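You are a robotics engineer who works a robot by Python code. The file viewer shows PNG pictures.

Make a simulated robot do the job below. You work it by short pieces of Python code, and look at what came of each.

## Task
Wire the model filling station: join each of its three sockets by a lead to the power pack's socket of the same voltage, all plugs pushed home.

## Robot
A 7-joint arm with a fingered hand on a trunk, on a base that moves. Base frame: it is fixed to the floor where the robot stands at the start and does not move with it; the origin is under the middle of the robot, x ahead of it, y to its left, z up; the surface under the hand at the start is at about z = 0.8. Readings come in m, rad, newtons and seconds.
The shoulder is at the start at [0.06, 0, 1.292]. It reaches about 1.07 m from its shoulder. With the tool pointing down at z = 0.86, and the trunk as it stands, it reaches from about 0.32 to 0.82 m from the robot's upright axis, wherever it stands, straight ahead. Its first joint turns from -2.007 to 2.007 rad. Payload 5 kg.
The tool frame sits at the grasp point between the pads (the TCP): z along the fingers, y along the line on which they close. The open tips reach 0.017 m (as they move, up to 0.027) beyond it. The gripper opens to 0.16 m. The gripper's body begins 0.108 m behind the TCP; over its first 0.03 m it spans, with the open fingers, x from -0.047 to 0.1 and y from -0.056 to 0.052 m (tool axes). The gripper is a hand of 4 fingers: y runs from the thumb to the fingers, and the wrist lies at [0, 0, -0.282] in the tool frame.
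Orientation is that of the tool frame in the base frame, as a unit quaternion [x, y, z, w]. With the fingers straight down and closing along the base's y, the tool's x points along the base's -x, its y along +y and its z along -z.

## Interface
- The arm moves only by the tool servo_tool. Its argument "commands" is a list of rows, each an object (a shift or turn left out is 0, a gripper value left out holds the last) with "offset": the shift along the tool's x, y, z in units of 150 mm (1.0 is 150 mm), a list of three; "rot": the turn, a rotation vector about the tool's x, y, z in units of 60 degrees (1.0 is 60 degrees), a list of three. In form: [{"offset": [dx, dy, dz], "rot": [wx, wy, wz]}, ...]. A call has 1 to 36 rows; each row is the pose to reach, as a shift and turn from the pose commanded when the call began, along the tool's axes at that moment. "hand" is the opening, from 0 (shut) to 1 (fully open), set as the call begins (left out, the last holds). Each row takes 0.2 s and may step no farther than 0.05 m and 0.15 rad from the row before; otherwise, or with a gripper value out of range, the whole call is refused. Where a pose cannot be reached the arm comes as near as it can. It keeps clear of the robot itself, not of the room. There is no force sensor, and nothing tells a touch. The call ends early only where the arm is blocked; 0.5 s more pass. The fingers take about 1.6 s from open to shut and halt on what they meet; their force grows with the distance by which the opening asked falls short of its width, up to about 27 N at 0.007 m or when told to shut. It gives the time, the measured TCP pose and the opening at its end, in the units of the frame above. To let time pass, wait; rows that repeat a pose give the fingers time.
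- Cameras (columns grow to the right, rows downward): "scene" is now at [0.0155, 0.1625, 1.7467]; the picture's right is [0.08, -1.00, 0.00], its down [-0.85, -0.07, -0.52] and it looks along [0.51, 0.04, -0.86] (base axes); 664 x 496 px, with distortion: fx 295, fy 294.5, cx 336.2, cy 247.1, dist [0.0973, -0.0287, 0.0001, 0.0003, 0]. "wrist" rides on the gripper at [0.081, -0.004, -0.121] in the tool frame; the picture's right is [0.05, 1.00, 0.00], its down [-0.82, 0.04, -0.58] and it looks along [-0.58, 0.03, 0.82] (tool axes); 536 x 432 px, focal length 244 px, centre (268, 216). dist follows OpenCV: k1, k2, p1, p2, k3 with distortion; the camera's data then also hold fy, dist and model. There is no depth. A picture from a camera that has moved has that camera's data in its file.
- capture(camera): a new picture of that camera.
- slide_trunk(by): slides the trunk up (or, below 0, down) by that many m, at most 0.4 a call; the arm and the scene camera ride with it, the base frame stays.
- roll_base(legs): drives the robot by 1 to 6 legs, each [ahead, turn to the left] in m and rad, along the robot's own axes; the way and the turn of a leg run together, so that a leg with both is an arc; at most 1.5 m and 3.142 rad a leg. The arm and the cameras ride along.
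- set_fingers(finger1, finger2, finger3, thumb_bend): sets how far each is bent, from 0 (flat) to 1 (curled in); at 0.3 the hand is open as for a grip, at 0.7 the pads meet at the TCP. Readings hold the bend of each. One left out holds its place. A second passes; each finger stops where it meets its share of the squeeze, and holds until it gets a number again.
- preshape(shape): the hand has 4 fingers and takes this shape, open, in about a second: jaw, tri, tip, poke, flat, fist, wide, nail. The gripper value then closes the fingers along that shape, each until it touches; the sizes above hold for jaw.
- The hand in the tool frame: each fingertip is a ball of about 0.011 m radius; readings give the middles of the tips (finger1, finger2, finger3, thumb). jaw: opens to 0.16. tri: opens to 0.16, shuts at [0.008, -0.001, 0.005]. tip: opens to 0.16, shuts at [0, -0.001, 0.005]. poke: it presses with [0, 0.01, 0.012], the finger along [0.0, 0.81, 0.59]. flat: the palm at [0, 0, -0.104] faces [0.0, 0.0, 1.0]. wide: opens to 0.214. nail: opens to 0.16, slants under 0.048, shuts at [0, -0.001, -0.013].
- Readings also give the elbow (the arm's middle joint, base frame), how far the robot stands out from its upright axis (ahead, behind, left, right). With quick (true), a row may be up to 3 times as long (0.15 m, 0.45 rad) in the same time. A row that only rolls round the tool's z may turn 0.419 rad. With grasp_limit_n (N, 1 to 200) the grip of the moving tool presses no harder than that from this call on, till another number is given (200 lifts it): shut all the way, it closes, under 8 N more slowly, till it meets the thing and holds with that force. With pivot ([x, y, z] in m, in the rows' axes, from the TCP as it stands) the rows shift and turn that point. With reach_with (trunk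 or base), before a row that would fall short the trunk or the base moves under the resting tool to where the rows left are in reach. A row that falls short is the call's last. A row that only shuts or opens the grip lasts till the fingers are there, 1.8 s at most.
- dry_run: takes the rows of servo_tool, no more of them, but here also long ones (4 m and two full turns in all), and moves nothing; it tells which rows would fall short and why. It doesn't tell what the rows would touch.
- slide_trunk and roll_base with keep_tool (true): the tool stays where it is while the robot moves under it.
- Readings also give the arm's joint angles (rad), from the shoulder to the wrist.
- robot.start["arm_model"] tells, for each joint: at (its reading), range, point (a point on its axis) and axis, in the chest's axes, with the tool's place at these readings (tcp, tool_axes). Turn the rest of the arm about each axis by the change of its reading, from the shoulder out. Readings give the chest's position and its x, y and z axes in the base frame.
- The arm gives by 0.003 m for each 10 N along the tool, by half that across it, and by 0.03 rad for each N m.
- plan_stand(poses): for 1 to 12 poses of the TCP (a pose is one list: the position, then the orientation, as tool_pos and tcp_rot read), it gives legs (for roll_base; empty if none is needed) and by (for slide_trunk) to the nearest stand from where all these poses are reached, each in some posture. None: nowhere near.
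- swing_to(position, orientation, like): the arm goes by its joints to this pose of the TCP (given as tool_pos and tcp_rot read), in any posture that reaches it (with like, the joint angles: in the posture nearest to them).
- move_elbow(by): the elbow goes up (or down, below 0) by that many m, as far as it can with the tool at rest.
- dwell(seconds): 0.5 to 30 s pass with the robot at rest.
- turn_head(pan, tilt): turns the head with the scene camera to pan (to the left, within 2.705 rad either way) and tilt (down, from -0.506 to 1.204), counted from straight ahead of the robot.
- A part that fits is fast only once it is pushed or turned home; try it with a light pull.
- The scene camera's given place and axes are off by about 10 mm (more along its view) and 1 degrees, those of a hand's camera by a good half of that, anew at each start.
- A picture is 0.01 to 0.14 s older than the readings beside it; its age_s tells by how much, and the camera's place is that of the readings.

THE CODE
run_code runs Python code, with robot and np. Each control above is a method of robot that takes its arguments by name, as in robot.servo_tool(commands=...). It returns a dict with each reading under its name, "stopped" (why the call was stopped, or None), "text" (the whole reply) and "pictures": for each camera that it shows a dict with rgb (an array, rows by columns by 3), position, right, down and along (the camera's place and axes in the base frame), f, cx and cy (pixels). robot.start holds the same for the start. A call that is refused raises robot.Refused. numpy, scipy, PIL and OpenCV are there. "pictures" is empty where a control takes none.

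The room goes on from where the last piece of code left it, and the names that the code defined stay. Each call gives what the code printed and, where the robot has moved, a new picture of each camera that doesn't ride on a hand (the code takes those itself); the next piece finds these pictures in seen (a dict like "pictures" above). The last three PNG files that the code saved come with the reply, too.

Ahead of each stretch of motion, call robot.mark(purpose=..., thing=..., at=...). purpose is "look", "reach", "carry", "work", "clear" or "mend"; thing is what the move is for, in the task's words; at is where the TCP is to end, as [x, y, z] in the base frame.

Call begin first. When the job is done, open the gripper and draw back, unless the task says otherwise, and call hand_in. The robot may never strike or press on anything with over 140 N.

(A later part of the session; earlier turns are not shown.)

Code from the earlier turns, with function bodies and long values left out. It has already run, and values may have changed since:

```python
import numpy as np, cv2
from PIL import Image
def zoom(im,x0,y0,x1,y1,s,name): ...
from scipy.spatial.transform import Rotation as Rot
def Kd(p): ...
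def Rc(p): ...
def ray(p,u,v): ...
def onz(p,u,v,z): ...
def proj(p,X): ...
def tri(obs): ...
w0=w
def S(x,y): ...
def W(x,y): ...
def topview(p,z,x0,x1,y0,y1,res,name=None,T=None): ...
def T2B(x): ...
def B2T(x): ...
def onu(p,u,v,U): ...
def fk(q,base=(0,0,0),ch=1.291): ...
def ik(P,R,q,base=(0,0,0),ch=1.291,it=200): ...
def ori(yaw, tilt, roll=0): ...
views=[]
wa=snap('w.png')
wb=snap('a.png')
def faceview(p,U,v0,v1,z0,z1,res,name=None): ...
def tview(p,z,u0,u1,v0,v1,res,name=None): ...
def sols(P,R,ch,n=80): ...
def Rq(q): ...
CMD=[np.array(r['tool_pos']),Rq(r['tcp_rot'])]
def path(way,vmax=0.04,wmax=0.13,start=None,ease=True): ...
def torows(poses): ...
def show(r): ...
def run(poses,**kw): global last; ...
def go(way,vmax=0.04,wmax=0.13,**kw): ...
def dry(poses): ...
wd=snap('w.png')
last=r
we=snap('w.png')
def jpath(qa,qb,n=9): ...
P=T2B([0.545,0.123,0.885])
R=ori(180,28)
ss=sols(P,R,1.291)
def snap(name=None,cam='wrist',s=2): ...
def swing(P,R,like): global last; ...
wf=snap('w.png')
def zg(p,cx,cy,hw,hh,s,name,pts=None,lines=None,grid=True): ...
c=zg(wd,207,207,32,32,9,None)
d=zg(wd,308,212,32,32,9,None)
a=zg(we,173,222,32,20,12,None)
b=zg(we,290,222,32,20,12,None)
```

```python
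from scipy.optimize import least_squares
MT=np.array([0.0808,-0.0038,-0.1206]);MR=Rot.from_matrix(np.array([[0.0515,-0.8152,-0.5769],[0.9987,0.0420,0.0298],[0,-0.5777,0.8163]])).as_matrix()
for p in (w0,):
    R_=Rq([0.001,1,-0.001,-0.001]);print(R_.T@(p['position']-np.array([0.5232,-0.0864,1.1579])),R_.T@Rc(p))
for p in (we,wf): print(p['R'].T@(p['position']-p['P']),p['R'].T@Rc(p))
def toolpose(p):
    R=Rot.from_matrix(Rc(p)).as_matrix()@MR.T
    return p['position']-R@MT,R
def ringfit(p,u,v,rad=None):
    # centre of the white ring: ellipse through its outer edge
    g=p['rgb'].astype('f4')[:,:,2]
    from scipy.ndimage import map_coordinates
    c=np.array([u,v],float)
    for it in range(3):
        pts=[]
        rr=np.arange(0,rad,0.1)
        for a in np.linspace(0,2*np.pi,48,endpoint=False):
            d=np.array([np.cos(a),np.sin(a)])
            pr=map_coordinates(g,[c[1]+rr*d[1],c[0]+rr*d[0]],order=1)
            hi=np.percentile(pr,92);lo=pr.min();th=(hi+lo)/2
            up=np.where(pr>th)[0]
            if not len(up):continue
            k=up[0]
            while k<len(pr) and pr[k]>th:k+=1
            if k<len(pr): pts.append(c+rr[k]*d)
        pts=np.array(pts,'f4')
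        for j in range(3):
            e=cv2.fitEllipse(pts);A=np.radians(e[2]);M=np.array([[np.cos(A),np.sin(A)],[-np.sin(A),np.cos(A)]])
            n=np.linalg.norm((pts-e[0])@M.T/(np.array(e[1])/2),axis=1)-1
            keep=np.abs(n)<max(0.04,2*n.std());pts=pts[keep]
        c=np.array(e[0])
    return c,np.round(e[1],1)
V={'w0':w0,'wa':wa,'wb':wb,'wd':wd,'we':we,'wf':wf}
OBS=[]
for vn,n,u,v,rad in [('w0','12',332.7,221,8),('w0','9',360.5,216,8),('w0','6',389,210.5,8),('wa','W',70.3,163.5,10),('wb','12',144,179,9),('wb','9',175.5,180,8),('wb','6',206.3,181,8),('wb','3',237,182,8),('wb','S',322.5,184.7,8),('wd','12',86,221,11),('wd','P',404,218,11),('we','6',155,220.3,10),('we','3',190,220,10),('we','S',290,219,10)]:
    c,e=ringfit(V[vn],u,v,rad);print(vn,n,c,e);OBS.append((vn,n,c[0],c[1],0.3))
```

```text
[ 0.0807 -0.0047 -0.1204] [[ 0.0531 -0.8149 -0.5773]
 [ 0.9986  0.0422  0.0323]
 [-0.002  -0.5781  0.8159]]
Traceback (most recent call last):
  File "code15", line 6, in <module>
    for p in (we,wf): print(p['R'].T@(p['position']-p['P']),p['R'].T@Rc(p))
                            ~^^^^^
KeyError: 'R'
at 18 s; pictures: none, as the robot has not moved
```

```python
def toolpose(p):
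    R=Rot.from_matrix(Rc(p)).as_matrix()@MR.T
    return p['position']-R@MT,R
from scipy.ndimage import map_coordinates
def ringfit(p,u,v,rad=None):
    g=p['rgb'].astype('f4').mean(2)
    c=np.array([u,v],float)
    for it in range(3):
        pts=[]
        rr=np.arange(0,rad,0.05)
        for a in np.linspace(0,2*np.pi,48,endpoint=False):
            d=np.array([np.cos(a),np.sin(a)])
            pr=map_coordinates(g,[c[1]+rr*d[1],c[0]+rr*d[0]],order=1)
            hi=np.percentile(pr,92);lo=pr.min();th=(hi+lo)/2
            up=np.where(pr>th)[0]
            if not len(up):continue
            k=up[0]
            while k<len(pr) and pr[k]>th:k+=1
            if k<len(pr): pts.append(c+rr[k]*d)
        pts=np.array(pts,'f4')
        for j in range(3):
            e=cv2.fitEllipse(pts);A=np.radians(e[2]);M=np.array([[np.cos(A),np.sin(A)],[-np.sin(A),np.cos(A)]])
            n=np.linalg.norm((pts-e[0])@M.T/(np.array(e[1])/2),axis=1)-1
            keep=np.abs(n)<max(0.04,2*n.std());pts=pts[keep]
        c=np.array(e[0])
    return c,np.round(e[1],1)
V={'w0':w0,'wa':wa,'wb':wb,'wd':wd,'we':we,'wf':wf}
OBS=[]
for vn,n,u,v,rad in [('w0','12',332.7,221,8),('w0','9',360.5,216,8),('w0','6',389,210.5,8),('wa','W',70.3,163.5,10),('wb','12',144,179,9),('wb','9',175.5,180,8),('wb','6',206.3,181,8),('wb','3',237,182,8),('wb','S',322.5,184.7,8),('wd','12',86,221,11),('wd','P',404,218,11),('we','6',155,220.3,10),('we','3',190,220,10),('we','S',290,219,10)]:
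    c,e=ringfit(V[vn],u,v,rad);print(vn,n,c,e);OBS.append((vn,n,c[0],c[1],0.3))
OBS=[o for o in OBS if o[1] not in 'WP']
OBS+=[('we','ft',228.4,45.7,0.5),('we','rt',232.5,76.4,0.5),('wf','ft',257.9,141.2,0.4),('wf','rt',258.2,112.4,0.4),('wb','ft',299.3,29.5,0.8),('wb','rt',298.3,51,0.8)]
def zp(x0,y0,s,L): return [(x0+x/s-.5,y0+y/s-.5) for x,y in L]
SIL=[('wf',3,zp(66,158,9,[(255,82),(320,89),(380,108),(440,150),(485,210),(506,265),(512,315),(505,360)])),
     ('wf',1,zp(384,171,9,[(x-576,y) for x,y in [(885,97),(830,104),(780,125),(735,155),(705,195),(690,240),(687,275)]]))]
# table front edge (top) as line points
EDGE=[('wf',[(20,195.3),(130,199.6),(300,207.5),(380,211.2)])]
def camof(p,he,dv=np.zeros(6)):
    P,R=toolpose(p);P=P+dv[:3];R=Rot.from_rotvec(dv[3:]).as_matrix()@R
    return P+R@(MT+he[:3]),R@MR@Rot.from_rotvec(he[3:6]).as_matrix(),P,R
def cal(p,he=None,dv=np.zeros(6)):
    he=HE if he is None else he
    o,Rm,P,R=camof(p,he,dv);q=dict(p);q.update(position=o,right=Rm[:,0],down=Rm[:,1],along=Rm[:,2],cx=p['cx']+PP,cy=p['cy']+PP,TP=P,TR=R);return q
PP=-0.5
def BA(verbose=True):
    global HE,PT,DV
    vs=sorted({o[0] for o in OBS});ns=sorted({o[1] for o in OBS})
    x0=np.r_[np.zeros(6),0.011,0.013,np.zeros(6*len(vs)),np.concatenate([tri([(V[o[0]],o[2],o[3]) for o in OBS if o[1]==n])[0] for n in ns])]
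    def f(x,det=False):
        he=x[:6];dv={v:x[8+6*i:14+6*i] for i,v in enumerate(vs)};X=x[8+6*len(vs):].reshape(-1,3);X=dict(zip(ns,X))
        res=[he[:3]/0.007,he[3:]/0.011,(x[6:8]-[0.011,0.013])/0.0004];C={}
        for v in vs:
            k=3 if v in('w0','wa') else 1
            res+=[dv[v][:3]/(0.0004*k),dv[v][3:]/(0.0015*k)];C[v]=camof(V[v],he,dv[v])
        for v,n,u,w,s in OBS:
            o,Rm,_,_=C[v];c=Rm.T@(X[n]-o);e=np.array([268+PP+244.5*c[0]/c[2]-u,216+PP+244.5*c[1]/c[2]-w]);res.append(e/s)
            if det and np.abs(e).max()>2*s:print(v,n,e)
        for v,i,pts in SIL:
            o=MT+he[:3];Rm=MR@Rot.from_rotvec(he[3:]).as_matrix();c=Rm.T@(V[v]['tips'][i]-o)
            d=np.array([[(u-268-PP)/244.5,(w-216-PP)/244.5,1] for u,w in pts]);d/=np.linalg.norm(d,axis=1)[:,None]
            e=np.linalg.norm(np.cross(d,c),axis=1)-x[6 if i<3 else 7];res.append(e/(0.0004*np.sqrt(len(pts))))
            if det:print('sil',v,i,np.round(e*1000,1))
        return np.concatenate(res)
    s=least_squares(f,x0,x_scale=0.001);x=s.x
    HE=x[:6];PT=dict(zip(ns,x[8+6*len(vs):].reshape(-1,3)));DV={v:x[8+6*i:14+6*i] for i,v in enumerate(vs)}
    sd=np.sqrt(np.diag(np.linalg.inv(s.jac.T@s.jac)))
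    if verbose:
        f(x,True);print('cost',s.cost,'HE',HE,'sd',sd[:6],'r',x[6:8])
        for i,n in enumerate(ns):print(n,B2T(PT[n]),sd[8+6*len(vs)+3*i:][:3])
BA()
```

```text
w0 12 [333.0408 221.432 ] [ 7.3 11.6]
w0 9 [360.6285 216.0395] [ 7.4 12.3]
w0 6 [389.1219 210.4576] [ 7.2 12.9]
wa W [ 70.2303 163.8238] [10.2 16. ]
wb 12 [144.2462 178.9406] [ 6. 14.]
wb 9 [175.3269 179.855 ] [ 6.1 13.6]
wb 6 [206.3338 180.7717] [ 6.3 12.7]
wb 3 [236.7239 181.7307] [ 6.3 12.6]
wb S [322.1558 184.4341] [ 6.2 12.4]
wd 12 [ 85.9095 221.0833] [10.2 16.7]
wd P [404.1302 218.0004] [11.3 16.6]
we 6 [155.071  220.5063] [11.2 15.8]
we 3 [190.0181 220.1528] [11.5 15.3]
we S [290.0583 219.1887] [12.1 14.9]
sil wf 3 [-0.1  0.2  0.5  0.4  0.2  0.1  0.1  0.1]
sil wf 1 [-0.1 -0.2 -0.3 -0.1 -0.2 -0.3 -0.2]
cost 4.337884015342591 HE [-0.0098  0.002   0.0057  0.0051  0.0083  0.0073] sd [0.0009 0.0013 0.0009 0.0045 0.0062 0.0035] r [0.0108 0.0132]
12 [ 0.7554 -0.1534  0.8381] [0.0017 0.0025 0.002 ]
3 [0.7572 0.0263 0.838 ] [0.0015 0.0018 0.0021]
6 [ 0.7564 -0.0334  0.8383] [0.0014 0.0021 0.0021]
9 [ 0.7559 -0.0935  0.8382] [0.0016 0.0023 0.0024]
S [0.7587 0.1962 0.8383] [0.0016 0.0016 0.0021]
ft [0.5127 0.1283 0.8108] [0.0008 0.0005 0.0014]
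rt [0.5404 0.1285 0.8107] [0.0007 0.0006 0.0015]
at 18 s; pictures: none, as the robot has not moved
```

```python
G=np.array([0,0,0.005])
def gpose(g,R): return (T2B(g)-R@G,R)
def gnow(r=None):
    r=r or last;return B2T(np.array(r['tool_pos'])+Rq(r['tcp_rot'])@G)
R=ori(180,28)
ps=path([gpose([0.5305,0.1284,0.832],R)],vmax=0.009)
print(len(ps))
r=run(ps+[ps[-1]],hand=0.03/0.16)
wg=snap('w.png');V['wg']=wg
zg(wg,262,185,70,50,8,'a.png',pts=proj(cal(wg),np.array([PT['ft'],PT['rt']])))
print(gnow())
```

```text
7
stopped None | T [0.5321 0.1279 0.8364] | err mm [-0.7 -0.5 -0. ] rot [ 0.006  0.001 -0.002] | w 0.0472 
 q [0.054, 1.07, -0.016, 1.733, -0.284, 0.965, 1.255] ch 1.2908 tips [[0.0301, 0.1244, -0.0149], [0.0005, 0.0272, 0.0064], [-0.03, 0.1252, -0.0149], [0.0, -0.0432, 0.0032]] [0.02, 0.62, 0.02, 0.55]
[0.5298 0.1279 0.832 ]
at 20 s; pictures: scene, w.png, a.png
```

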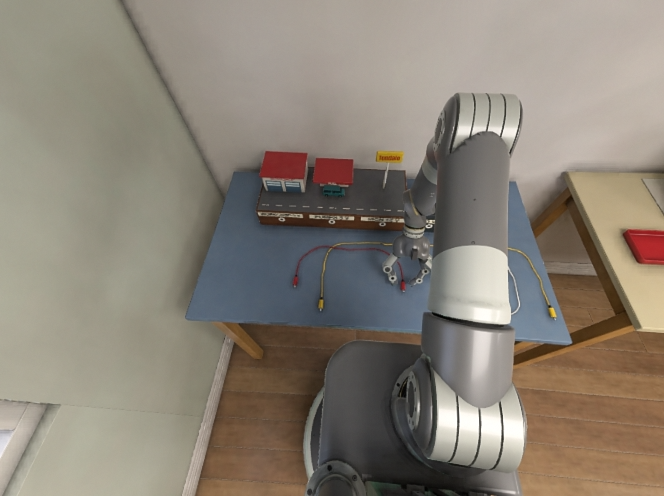

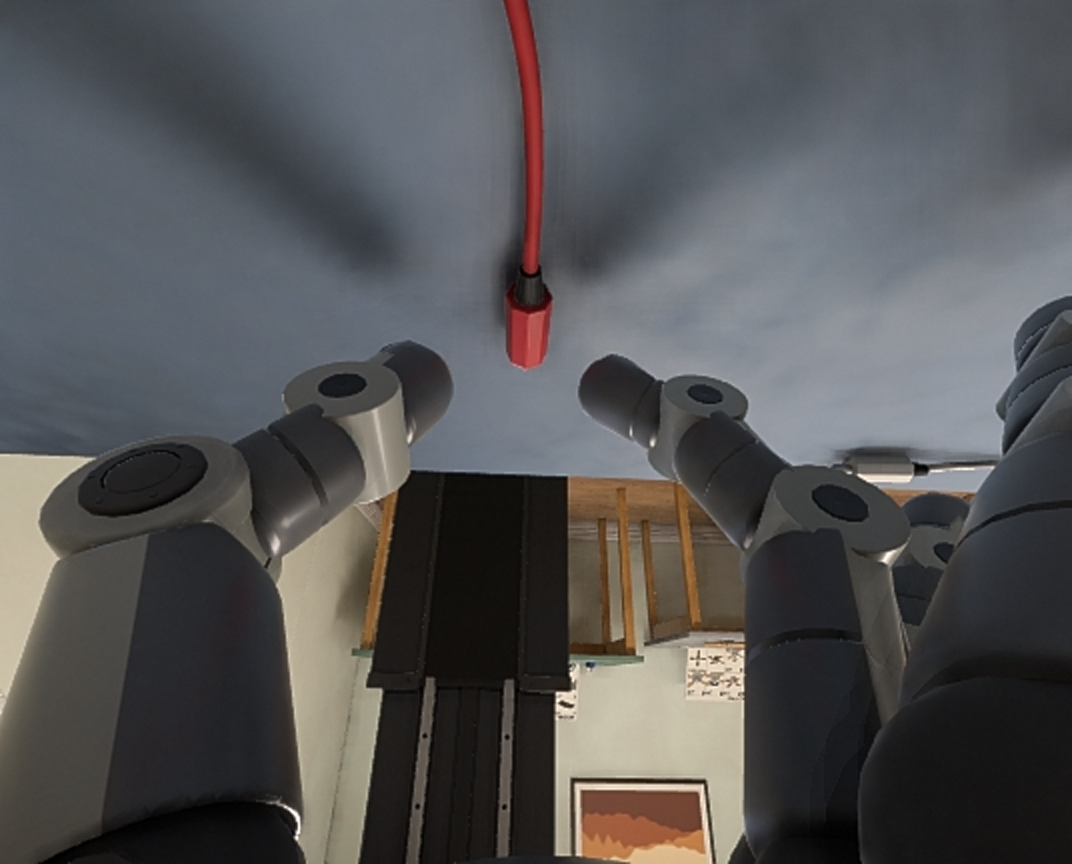

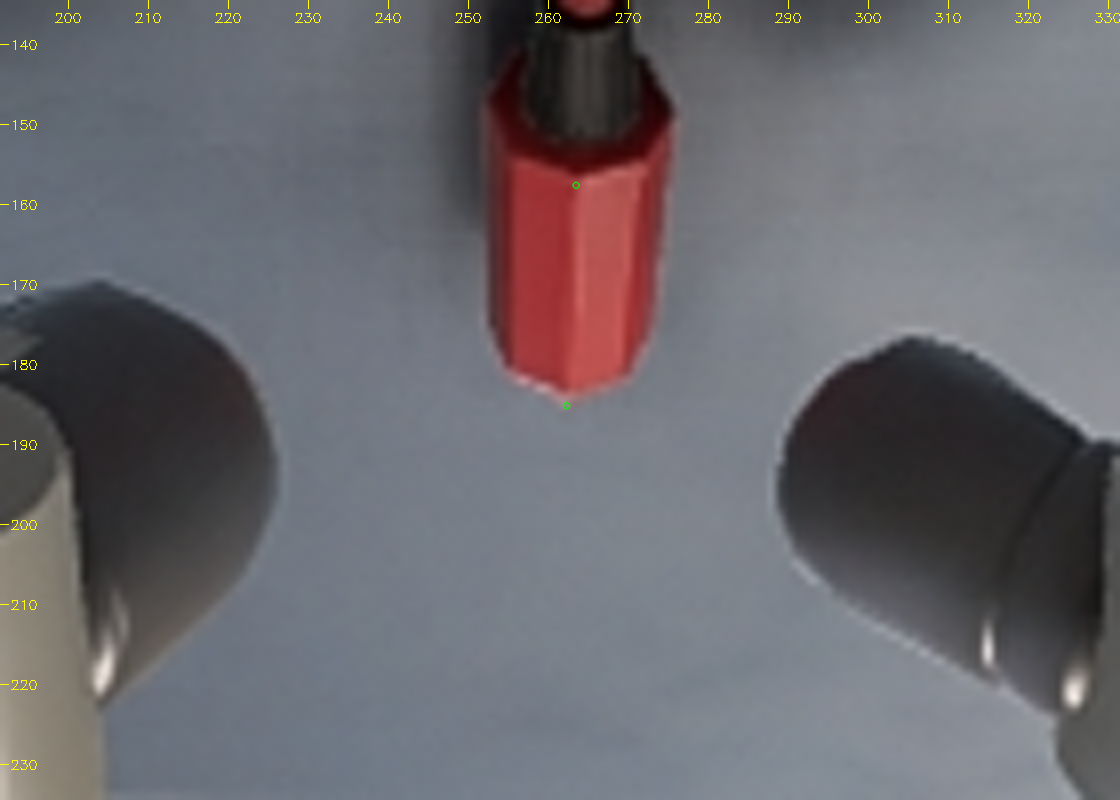

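```python
OBS+=[('wg','ft',262.6,183.9,0.3),('wg','rt',263.6,156.8,0.3)]
BA()
c=B2T((PT['ft']+PT['rt'])/2);print(c)
g=np.array([c[0]+0.004+0.0005,c[1]+0.0004,0.809])
r=run([gpose(g+[0,0,0.012],R),gpose(g+[0,0,0.004],R),gpose(g,R)])
print(gnow())
wh=snap('w.png');V['wh']=wh
zg(wh,262,190,70,50,8,'a.png',pts=proj(cal(wh),np.array([PT['ft'],PT['rt']])))
```

```text
sil wf 3 [0.  0.3 0.5 0.4 0.2 0.  0.  0. ]
sil wf 1 [-0.1 -0.2 -0.3 -0.2 -0.2 -0.3 -0.3]
cost 5.039174316532351 HE [-0.0099  0.0023  0.0055  0.0062  0.0071  0.0079] sd [0.0009 0.0012 0.0008 0.0041 0.0057 0.0034] r [0.0108 0.0132]
12 [ 0.755  -0.154   0.8378] [0.0016 0.0023 0.002 ]
3 [0.757  0.0259 0.8376] [0.0015 0.0017 0.002 ]
6 [ 0.7562 -0.0339  0.8378] [0.0014 0.002  0.002 ]
9 [ 0.7556 -0.0941  0.8379] [0.0016 0.0021 0.0023]
S [0.7586 0.1959 0.8378] [0.0016 0.0016 0.0019]
ft [0.5125 0.1282 0.8099] [0.0008 0.0005 0.0011]
rt [0.5402 0.1284 0.8101] [0.0007 0.0005 0.0011]
[0.5264 0.1283 0.81  ]
stopped None | T [0.5336 0.1296 0.8189] | err mm [0.4 0.9 5.5] rot [ 0.009  0.004 -0.   ] | w 0.0316 
 q [0.065, 1.115, -0.003, 1.7, -0.291, 0.958, 1.264] ch 1.2914 tips [[0.03, 0.1226, -0.0135], [-0.0001, 0.0267, 0.0055], [-0.0302, 0.1228, -0.0127], [-0.0003, -0.0281, 0.0042]] [0.02, 0.62, 0.02, 0.62]
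[0.5312 0.1297 0.8145]
at 21 s; pictures: scene, w.png, a.png
```

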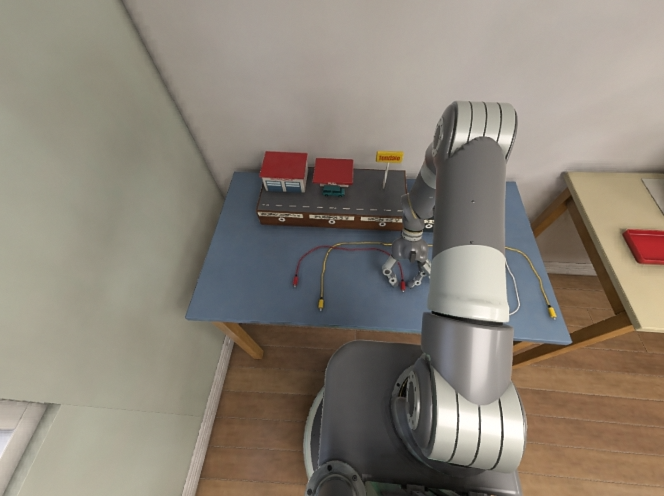

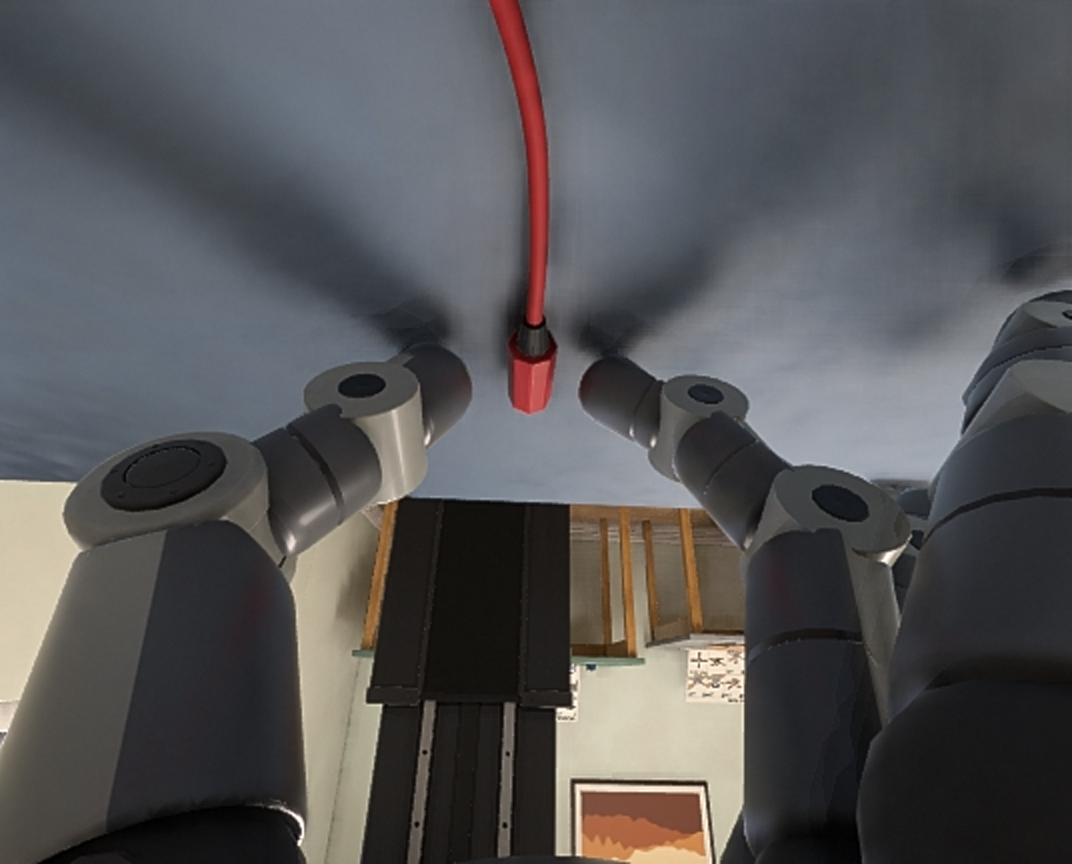

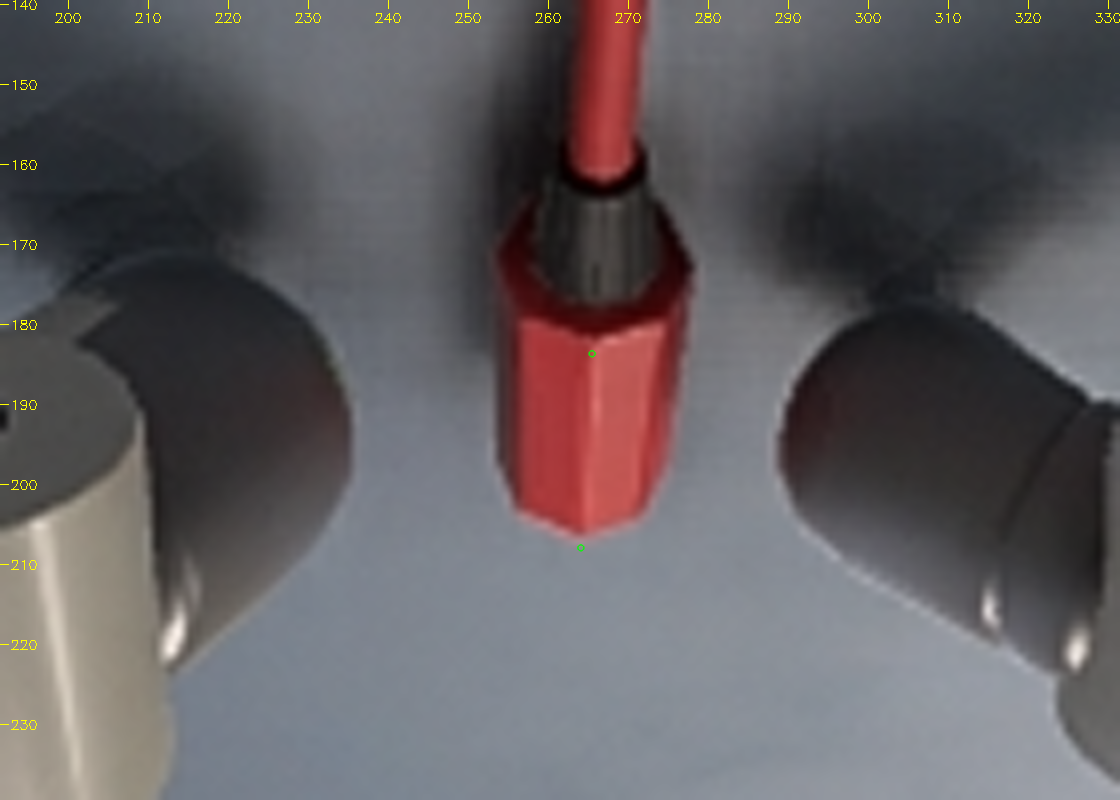

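```python
print(last['text'])
wi=snap('w.png');V['wi']=wi
for p in (wg,wh,wi):
    P_,R_=toolpose(p);print(B2T(P_+R_@G),p['age_s'])
zg(wi,262,190,70,50,8,'a.png',pts=proj(cal(wi),np.array([PT['ft'],PT['rt']])))
```

```text
clock: 21.3
tool_pos: [0.4714, 0.2816, 0.8189]
tcp_rot: [0.959, 0.146, -0.242, 0.032]
gripper_width: 0.0316
shape: tip
bend: [0.02, 0.62, 0.02, 0.62]
fingertips: [[0.03, 0.1226, -0.0135], [-0.0001, 0.0267, 0.0055], [-0.0302, 0.1228, -0.0127], [-0.0003, -0.0281, 0.0042]]
joint angles: [0.065, 1.115, -0.003, 1.7, -0.291, 0.958, 1.264]
elbow: [0.4397, 0.2831, 1.4256]
joints allow a turn about the tool's z of: [2.967, -4.712]
trunk travel left (down, up): [-0.901, 0.089]
robot x, y, heading: [0.0277, 0.1882, 0.28]
stands out: [0.647, 0.302, 0.345, 0.345]
chest position: [0.0259, 0.1895, 1.2914]
chest axes: [[0.9602, 0.2794, 0.0008], [-0.2794, 0.9602, 0.0], [-0.0008, -0.0002, 1.0]]
head pan, tilt: [0.077, 1.028]
[0.5308 0.1285 0.831 ] 0.017
[0.5308 0.13   0.8129] 0.031
[0.5308 0.13   0.8129] 0.031
at 21 s; pictures: w.png, a.png
```

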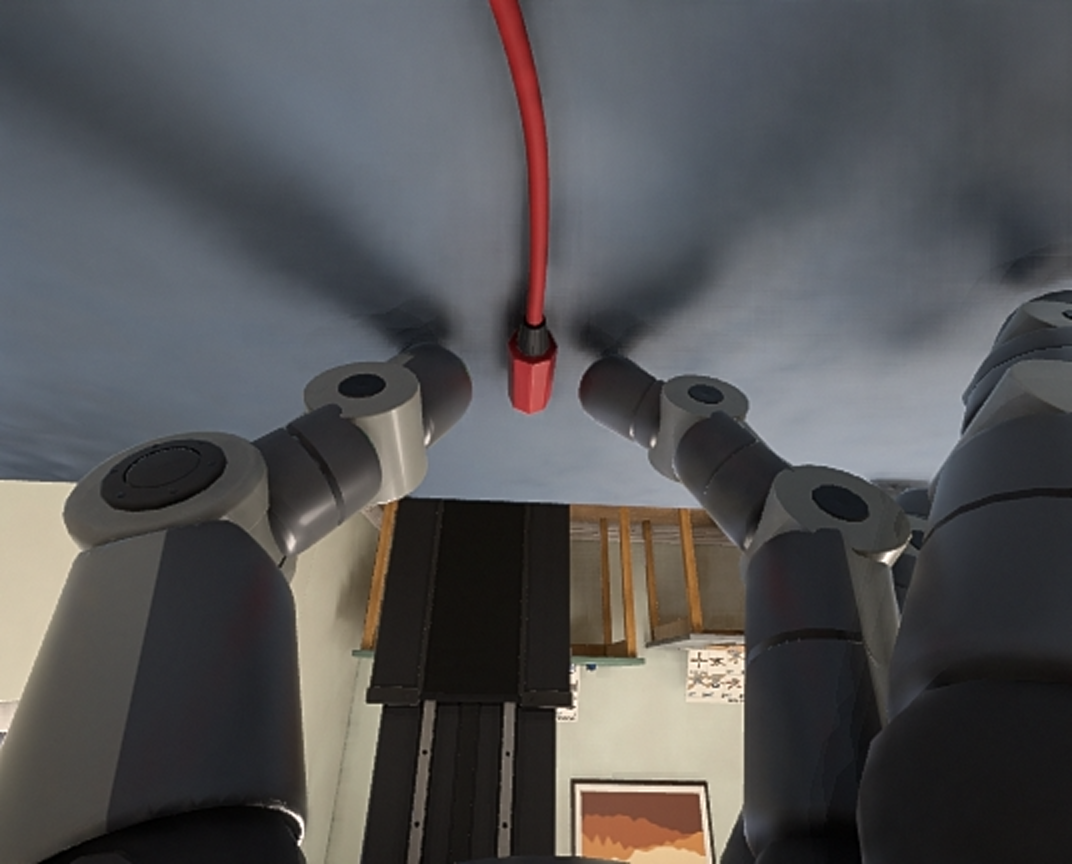

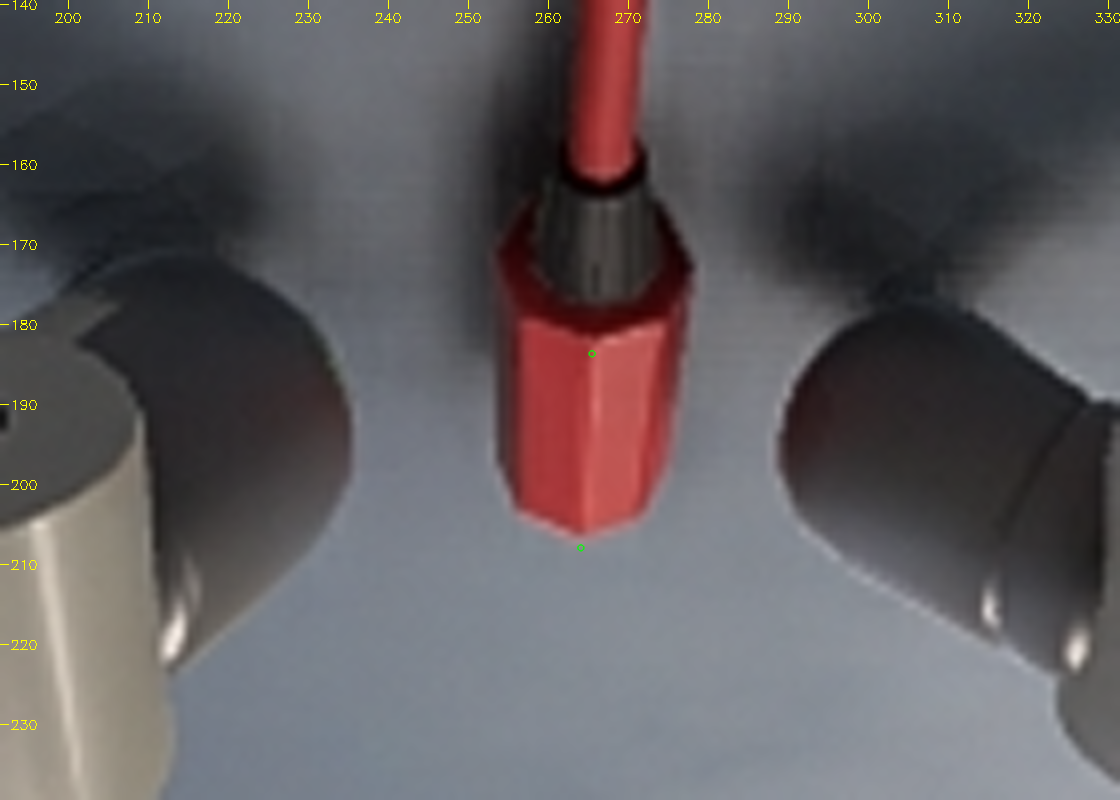

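```python
g=np.array([0.5309,0.1287,0.8128])
p_=gpose(g,R)
r=run([p_]*4,hand=0.0)
print(gnow(),r['chest axes'])
wj=snap('w.png');V['wj']=wj
zg(wj,262,190,70,50,8,'a.png',pts=proj(cal(wj),np.array([PT['ft'],PT['rt']])))
```

```text
stopped None | T [0.5347 0.1309 0.8205] | err mm [1.5 2.2 3.3] rot [ 0.011  0.004 -0.003] | w 0.0071 
 q [0.065, 1.11, -0.002, 1.703, -0.29, 0.956, 1.264] ch 1.2911 tips [[0.03, 0.1213, -0.0123], [0.0002, 0.011, 0.0059], [-0.0305, 0.122, -0.0117], [0.0002, -0.022, 0.0055]] [0.03, 0.7, 0.03, 0.66]
[0.5324 0.131  0.8161] [[0.9602, 0.2795, 0.0004], [-0.2795, 0.9602, -0.0004], [-0.0005, 0.0002, 1.0]]
at 23 s; pictures: scene, w.png, a.png
```

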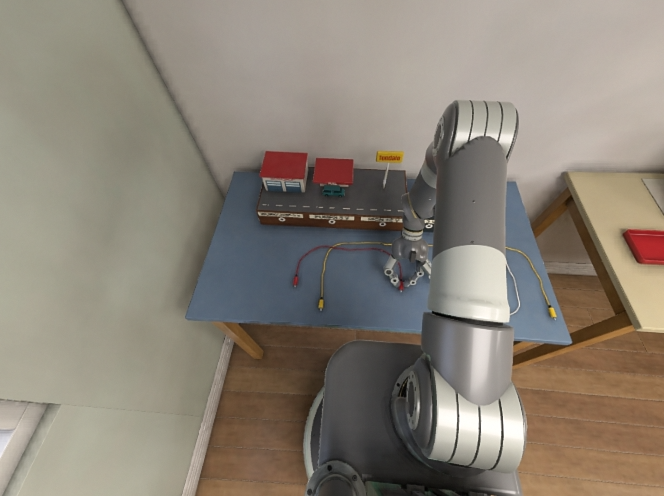

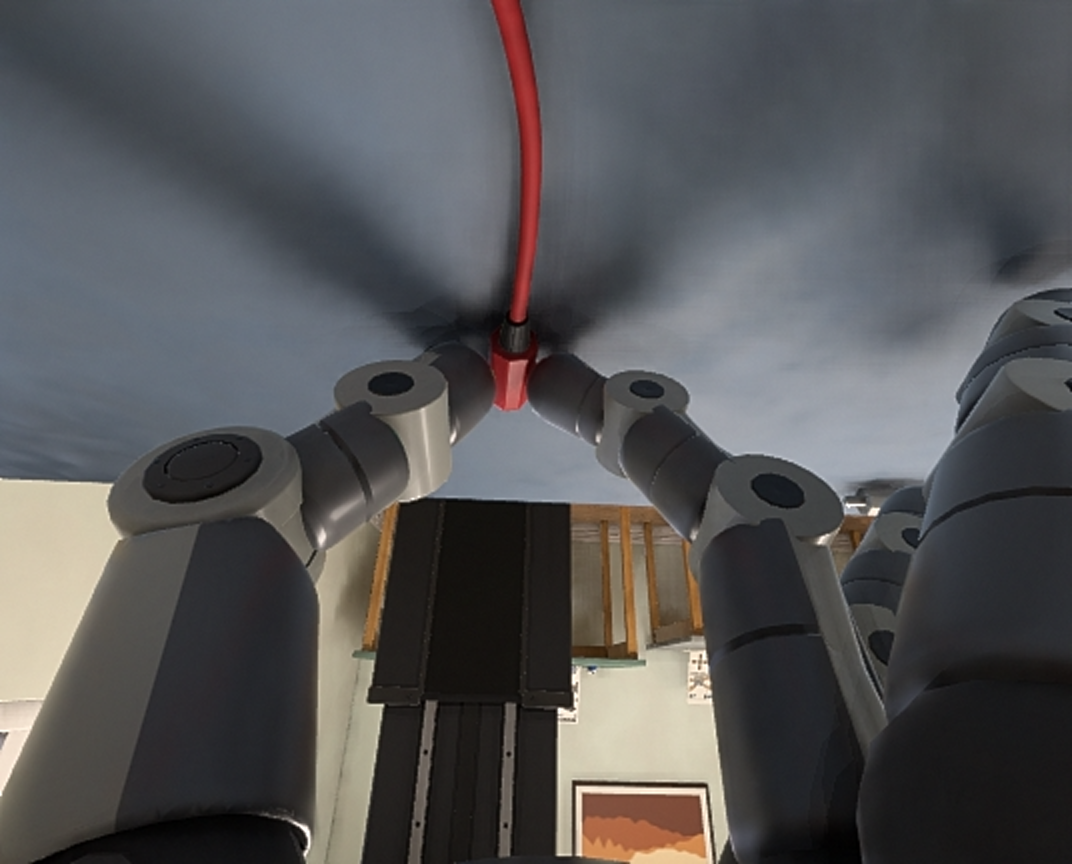

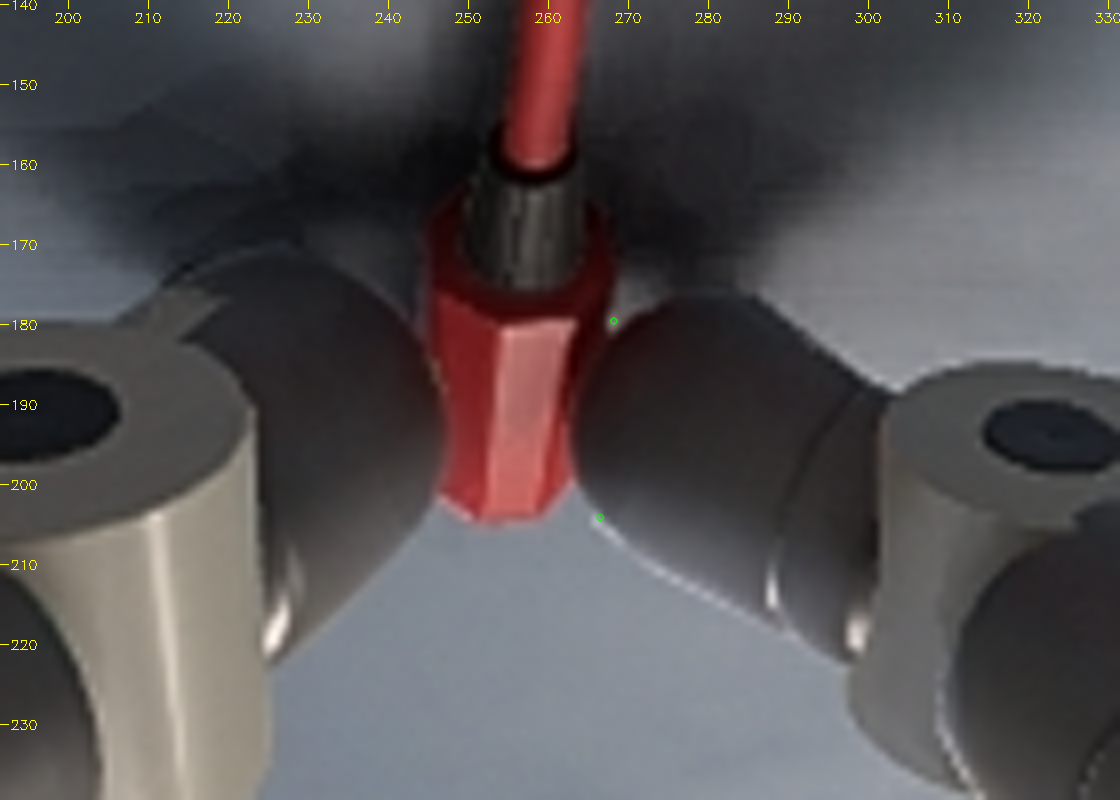

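```python
robot.mark(purpose='carry',thing='right plug of the red lead, to the 3 V socket of the power pack',at=T2B([0.738,0.026,0.845]).tolist())
r=run([gpose(g+[0,0,d],R) for d in (0.006,0.013,0.021,0.032,0.045,0.058,0.066)])
wk=snap('w.png');V['wk']=wk
zg(wk,262,190,70,50,8,'a.png')
```

```text
stopped None | T [0.5336 0.1284 0.8829] | err mm [ 0.4 -0.3 -0.3] rot [-0.001  0.002  0.   ] | w 0.0 
 q [0.051, 0.963, -0.019, 1.787, -0.304, 1.03, 1.237] ch 1.292 tips [[0.0303, 0.1069, -0.0002], [-0.0004, 0.0056, 0.0044], [-0.0302, 0.1064, -0.0007], [0.0006, -0.0116, 0.0037]] [0.15, 0.72, 0.15, 0.71]
at 25 s; pictures: scene, w.png, a.png
```

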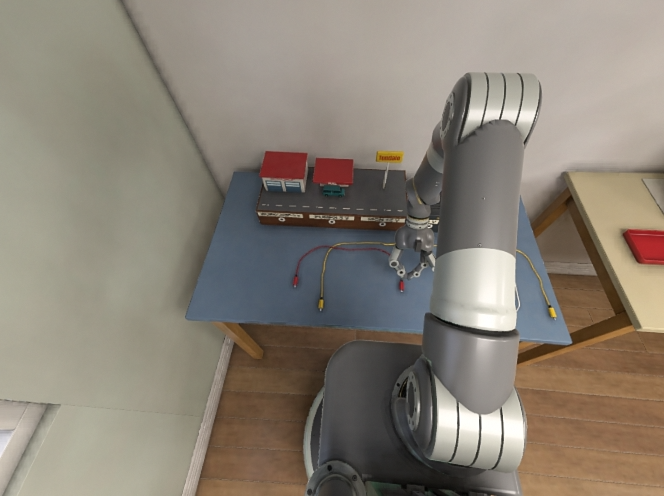

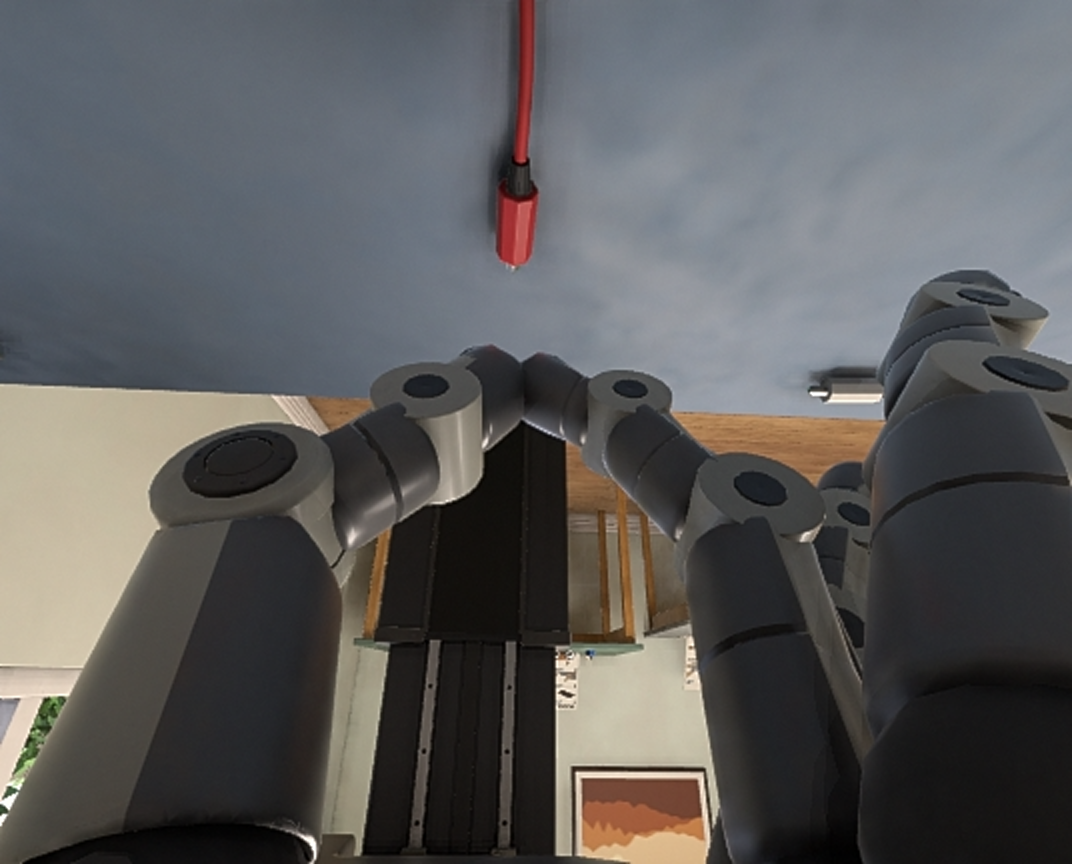

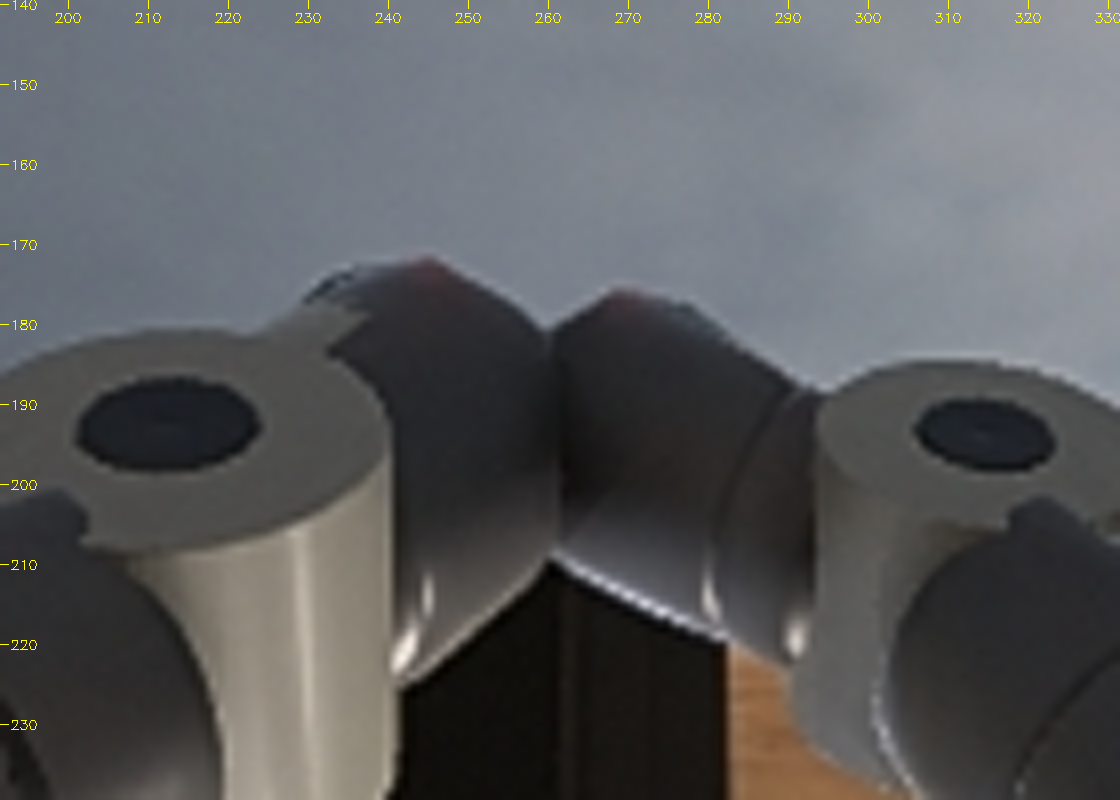

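```python
from scipy.optimize import minimize
PL,PR,PIN=0.0277,0.0063,0.0115
def circ(c,d,r,n=32):
    d=d/np.linalg.norm(d);a=np.cross(d,[0,0,1.]);a/=np.linalg.norm(a);b=np.cross(a,d)
    t=np.linspace(0,2*np.pi,n+1);return c+r*(np.outer(np.cos(t),a)+np.outer(np.sin(t),b))
def dirv(yaw,pitch=0): 
    y,p=np.radians([yaw,pitch]);return T2B([np.cos(y)*np.cos(p),np.sin(y)*np.cos(p),np.sin(p)])
def pluglines(p,c,d):
    # c: middle of the body (base frame)
    return [proj(p,circ(c-d*PL/2,d,PR)),proj(p,circ(c+d*PL/2,d,PR)),proj(p,circ(c-d*(PL/2+0.0085),d,0.0029)),proj(p,np.array([c+d*PL/2,c+d*(PL/2+PIN)]))]
def hullpts(p,c,d,n=90):
    q=np.vstack(pluglines(p,c,d)[:2]).astype('f4');h=cv2.convexHull(q)[:,0].astype(float);h=np.vstack([h,h[:1]])
    s=np.r_[0,np.cumsum(np.linalg.norm(np.diff(h,axis=0),axis=1))];t=(np.arange(n)+.5)/n*s[-1]
    f=lambda t:np.stack([np.interp(t%s[-1],s,h[:,0]),np.interp(t%s[-1],s,h[:,1])],1)
    P=f(t);T=f(t+0.7)-f(t-0.7);N=np.stack([T[:,1],-T[:,0]],1);N/=np.linalg.norm(N,axis=1)[:,None]
    if np.mean(np.sum((P-P.mean(0))*N,1))<0:N=-N
    return P,N
def feat(p,col):
    im=p['rgb'].astype('f4')
    if col=='red': return im[:,:,0]-im[:,:,1]
    if col=='yellow': return im[:,:,0]-im[:,:,2]
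    return im[:,:,0]
def score(F,p,c,d,w=1.0):
    P,N=hullpts(p,c,d);g=lambda Q:map_coordinates(F,[Q[:,1],Q[:,0]],order=1,mode='nearest')
    return np.mean(g(P-w*N)-g(P+w*N))
ZP=0.8037
def fit_table(ps,col,u,v,yaw,z=None,rng=0.008):
    z=z or ZP
    ps=[cal(p) for p in ps];Fs=[cv2.GaussianBlur(feat(p,col),(0,0),0.6) for p in ps]
    f=lambda x,w:-sum(score(F,p,T2B([x[0]/1000,x[1]/1000,z]),dirv(x[2]),w) for F,p in zip(Fs,ps))
    g=np.arange(-rng*1000,rng*1000+1,2)
    x=min(([u*1000+a,v*1000+b,yaw] for a in g for b in g),key=lambda x:f(x,3))
    for w in (2.5,1.0):
        x=np.array(x,float);s=minimize(f,x,args=(w,),method='Nelder-Mead',options=dict(initial_simplex=np.vstack([x,x+np.diag([1,1,4])]),xatol=0.02,fatol=0.01));x=s.x
    return np.array([x[0]/1000,x[1]/1000,z]),x[2],-s.fun
def showplug(p,c,d,name='a.png',hw=45,hh=40,s=10,pts=None):
    q=cal(p);m=proj(q,c)[0];return zg(p,m[0],m[1],hw,hh,s,name,lines=pluglines(q,c,d),pts=pts)
ims=[]
for p in (we,wf,wg,wi,wk):
    c,y,sc=fit_table([p],'red',0.5264,0.130,180);print(c,y,sc)
    ims.append(showplug(p,T2B(c),dirv(y),None,22,35,7)[:490])
Image.fromarray(np.hstack(ims)).save('a.png')
```

```text
[0.5268 0.1277 0.8037] 179.88625945537325 53.01184844970703
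[0.5256 0.1286 0.8037] 180.2097061212086 40.378238677978516
[0.5268 0.1279 0.8037] 180.20219888234567 36.808929443359375
[0.5276 0.128  0.8037] 180.1700907548145 33.51770782470703
[0.5277 0.1336 0.8037] 177.26263673559455 42.58333206176758
at 25 s; pictures: a.png
```

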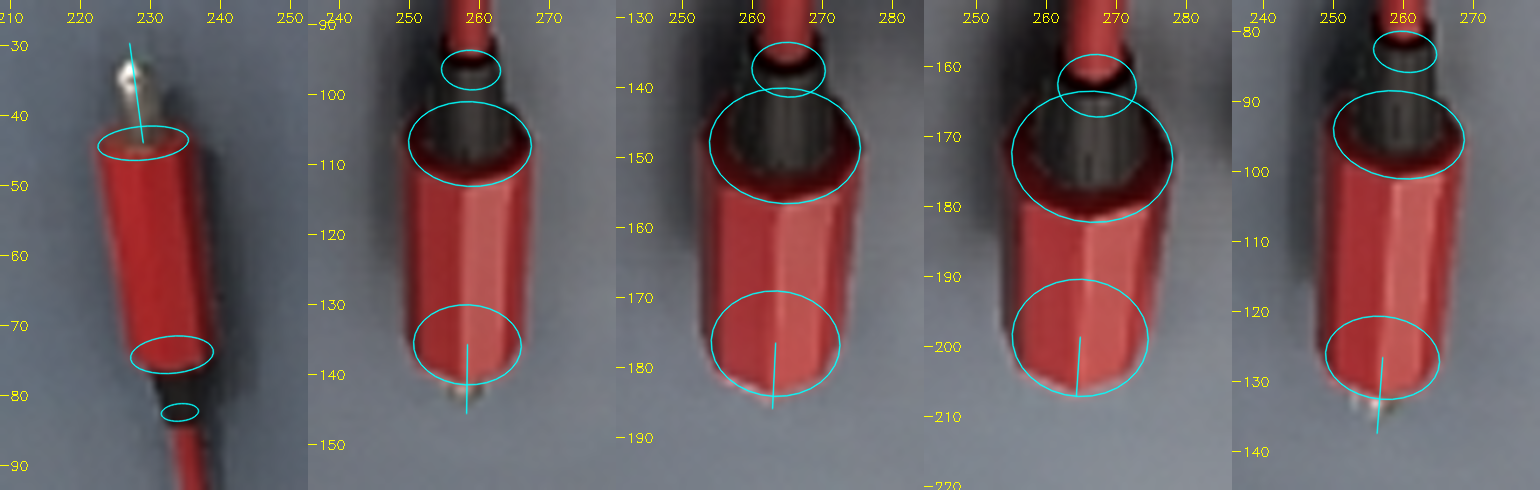

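```python
PR,PIN=0.0064,0.0100
robot.mark(purpose='mend',thing='right plug of the red lead, gripped anew with the nails',at=T2B([0.527,0.1336,0.803]).tolist())
r=robot.preshape(shape='nail');last=r
G=np.array([0,0,-0.008])
R=ori(177.5,22,3)
g=np.array([0.5300,0.1336,0.822])
ps=path([gpose(g,R)],vmax=0.008)
print(len(ps))
r=run(ps+[ps[-1]]*2,hand=0.024/0.16)
wl=snap('w.png');V['wl']=wl
c,y,sc=fit_table([wl],'red',0.527,0.1336,177.3);print(c,y,sc,gnow())
showplug(wl,T2B(c),dirv(y),'a.png',70,50,8);
```

```text
10
stopped None | T [0.5263 0.1342 0.815 ] | err mm [-0.7  0.8  0.4] rot [ 0.002 -0.    -0.002] | w 0.024 
 q [0.019, 1.056, -0.028, 1.836, -0.232, 0.735, 1.419] ch 1.2915 tips [[0.0304, 0.1228, -0.0138], [-0.0002, 0.019, -0.0129], [-0.0302, 0.123, -0.0146], [0.0001, -0.0255, -0.0144]] [0.03, 0.71, 0.03, 0.54]
[0.5276 0.1333 0.8037] 178.44412095398326 35.31646728515625 [0.5293 0.1344 0.8224]
at 28 s; pictures: scene, w.png, a.png
```

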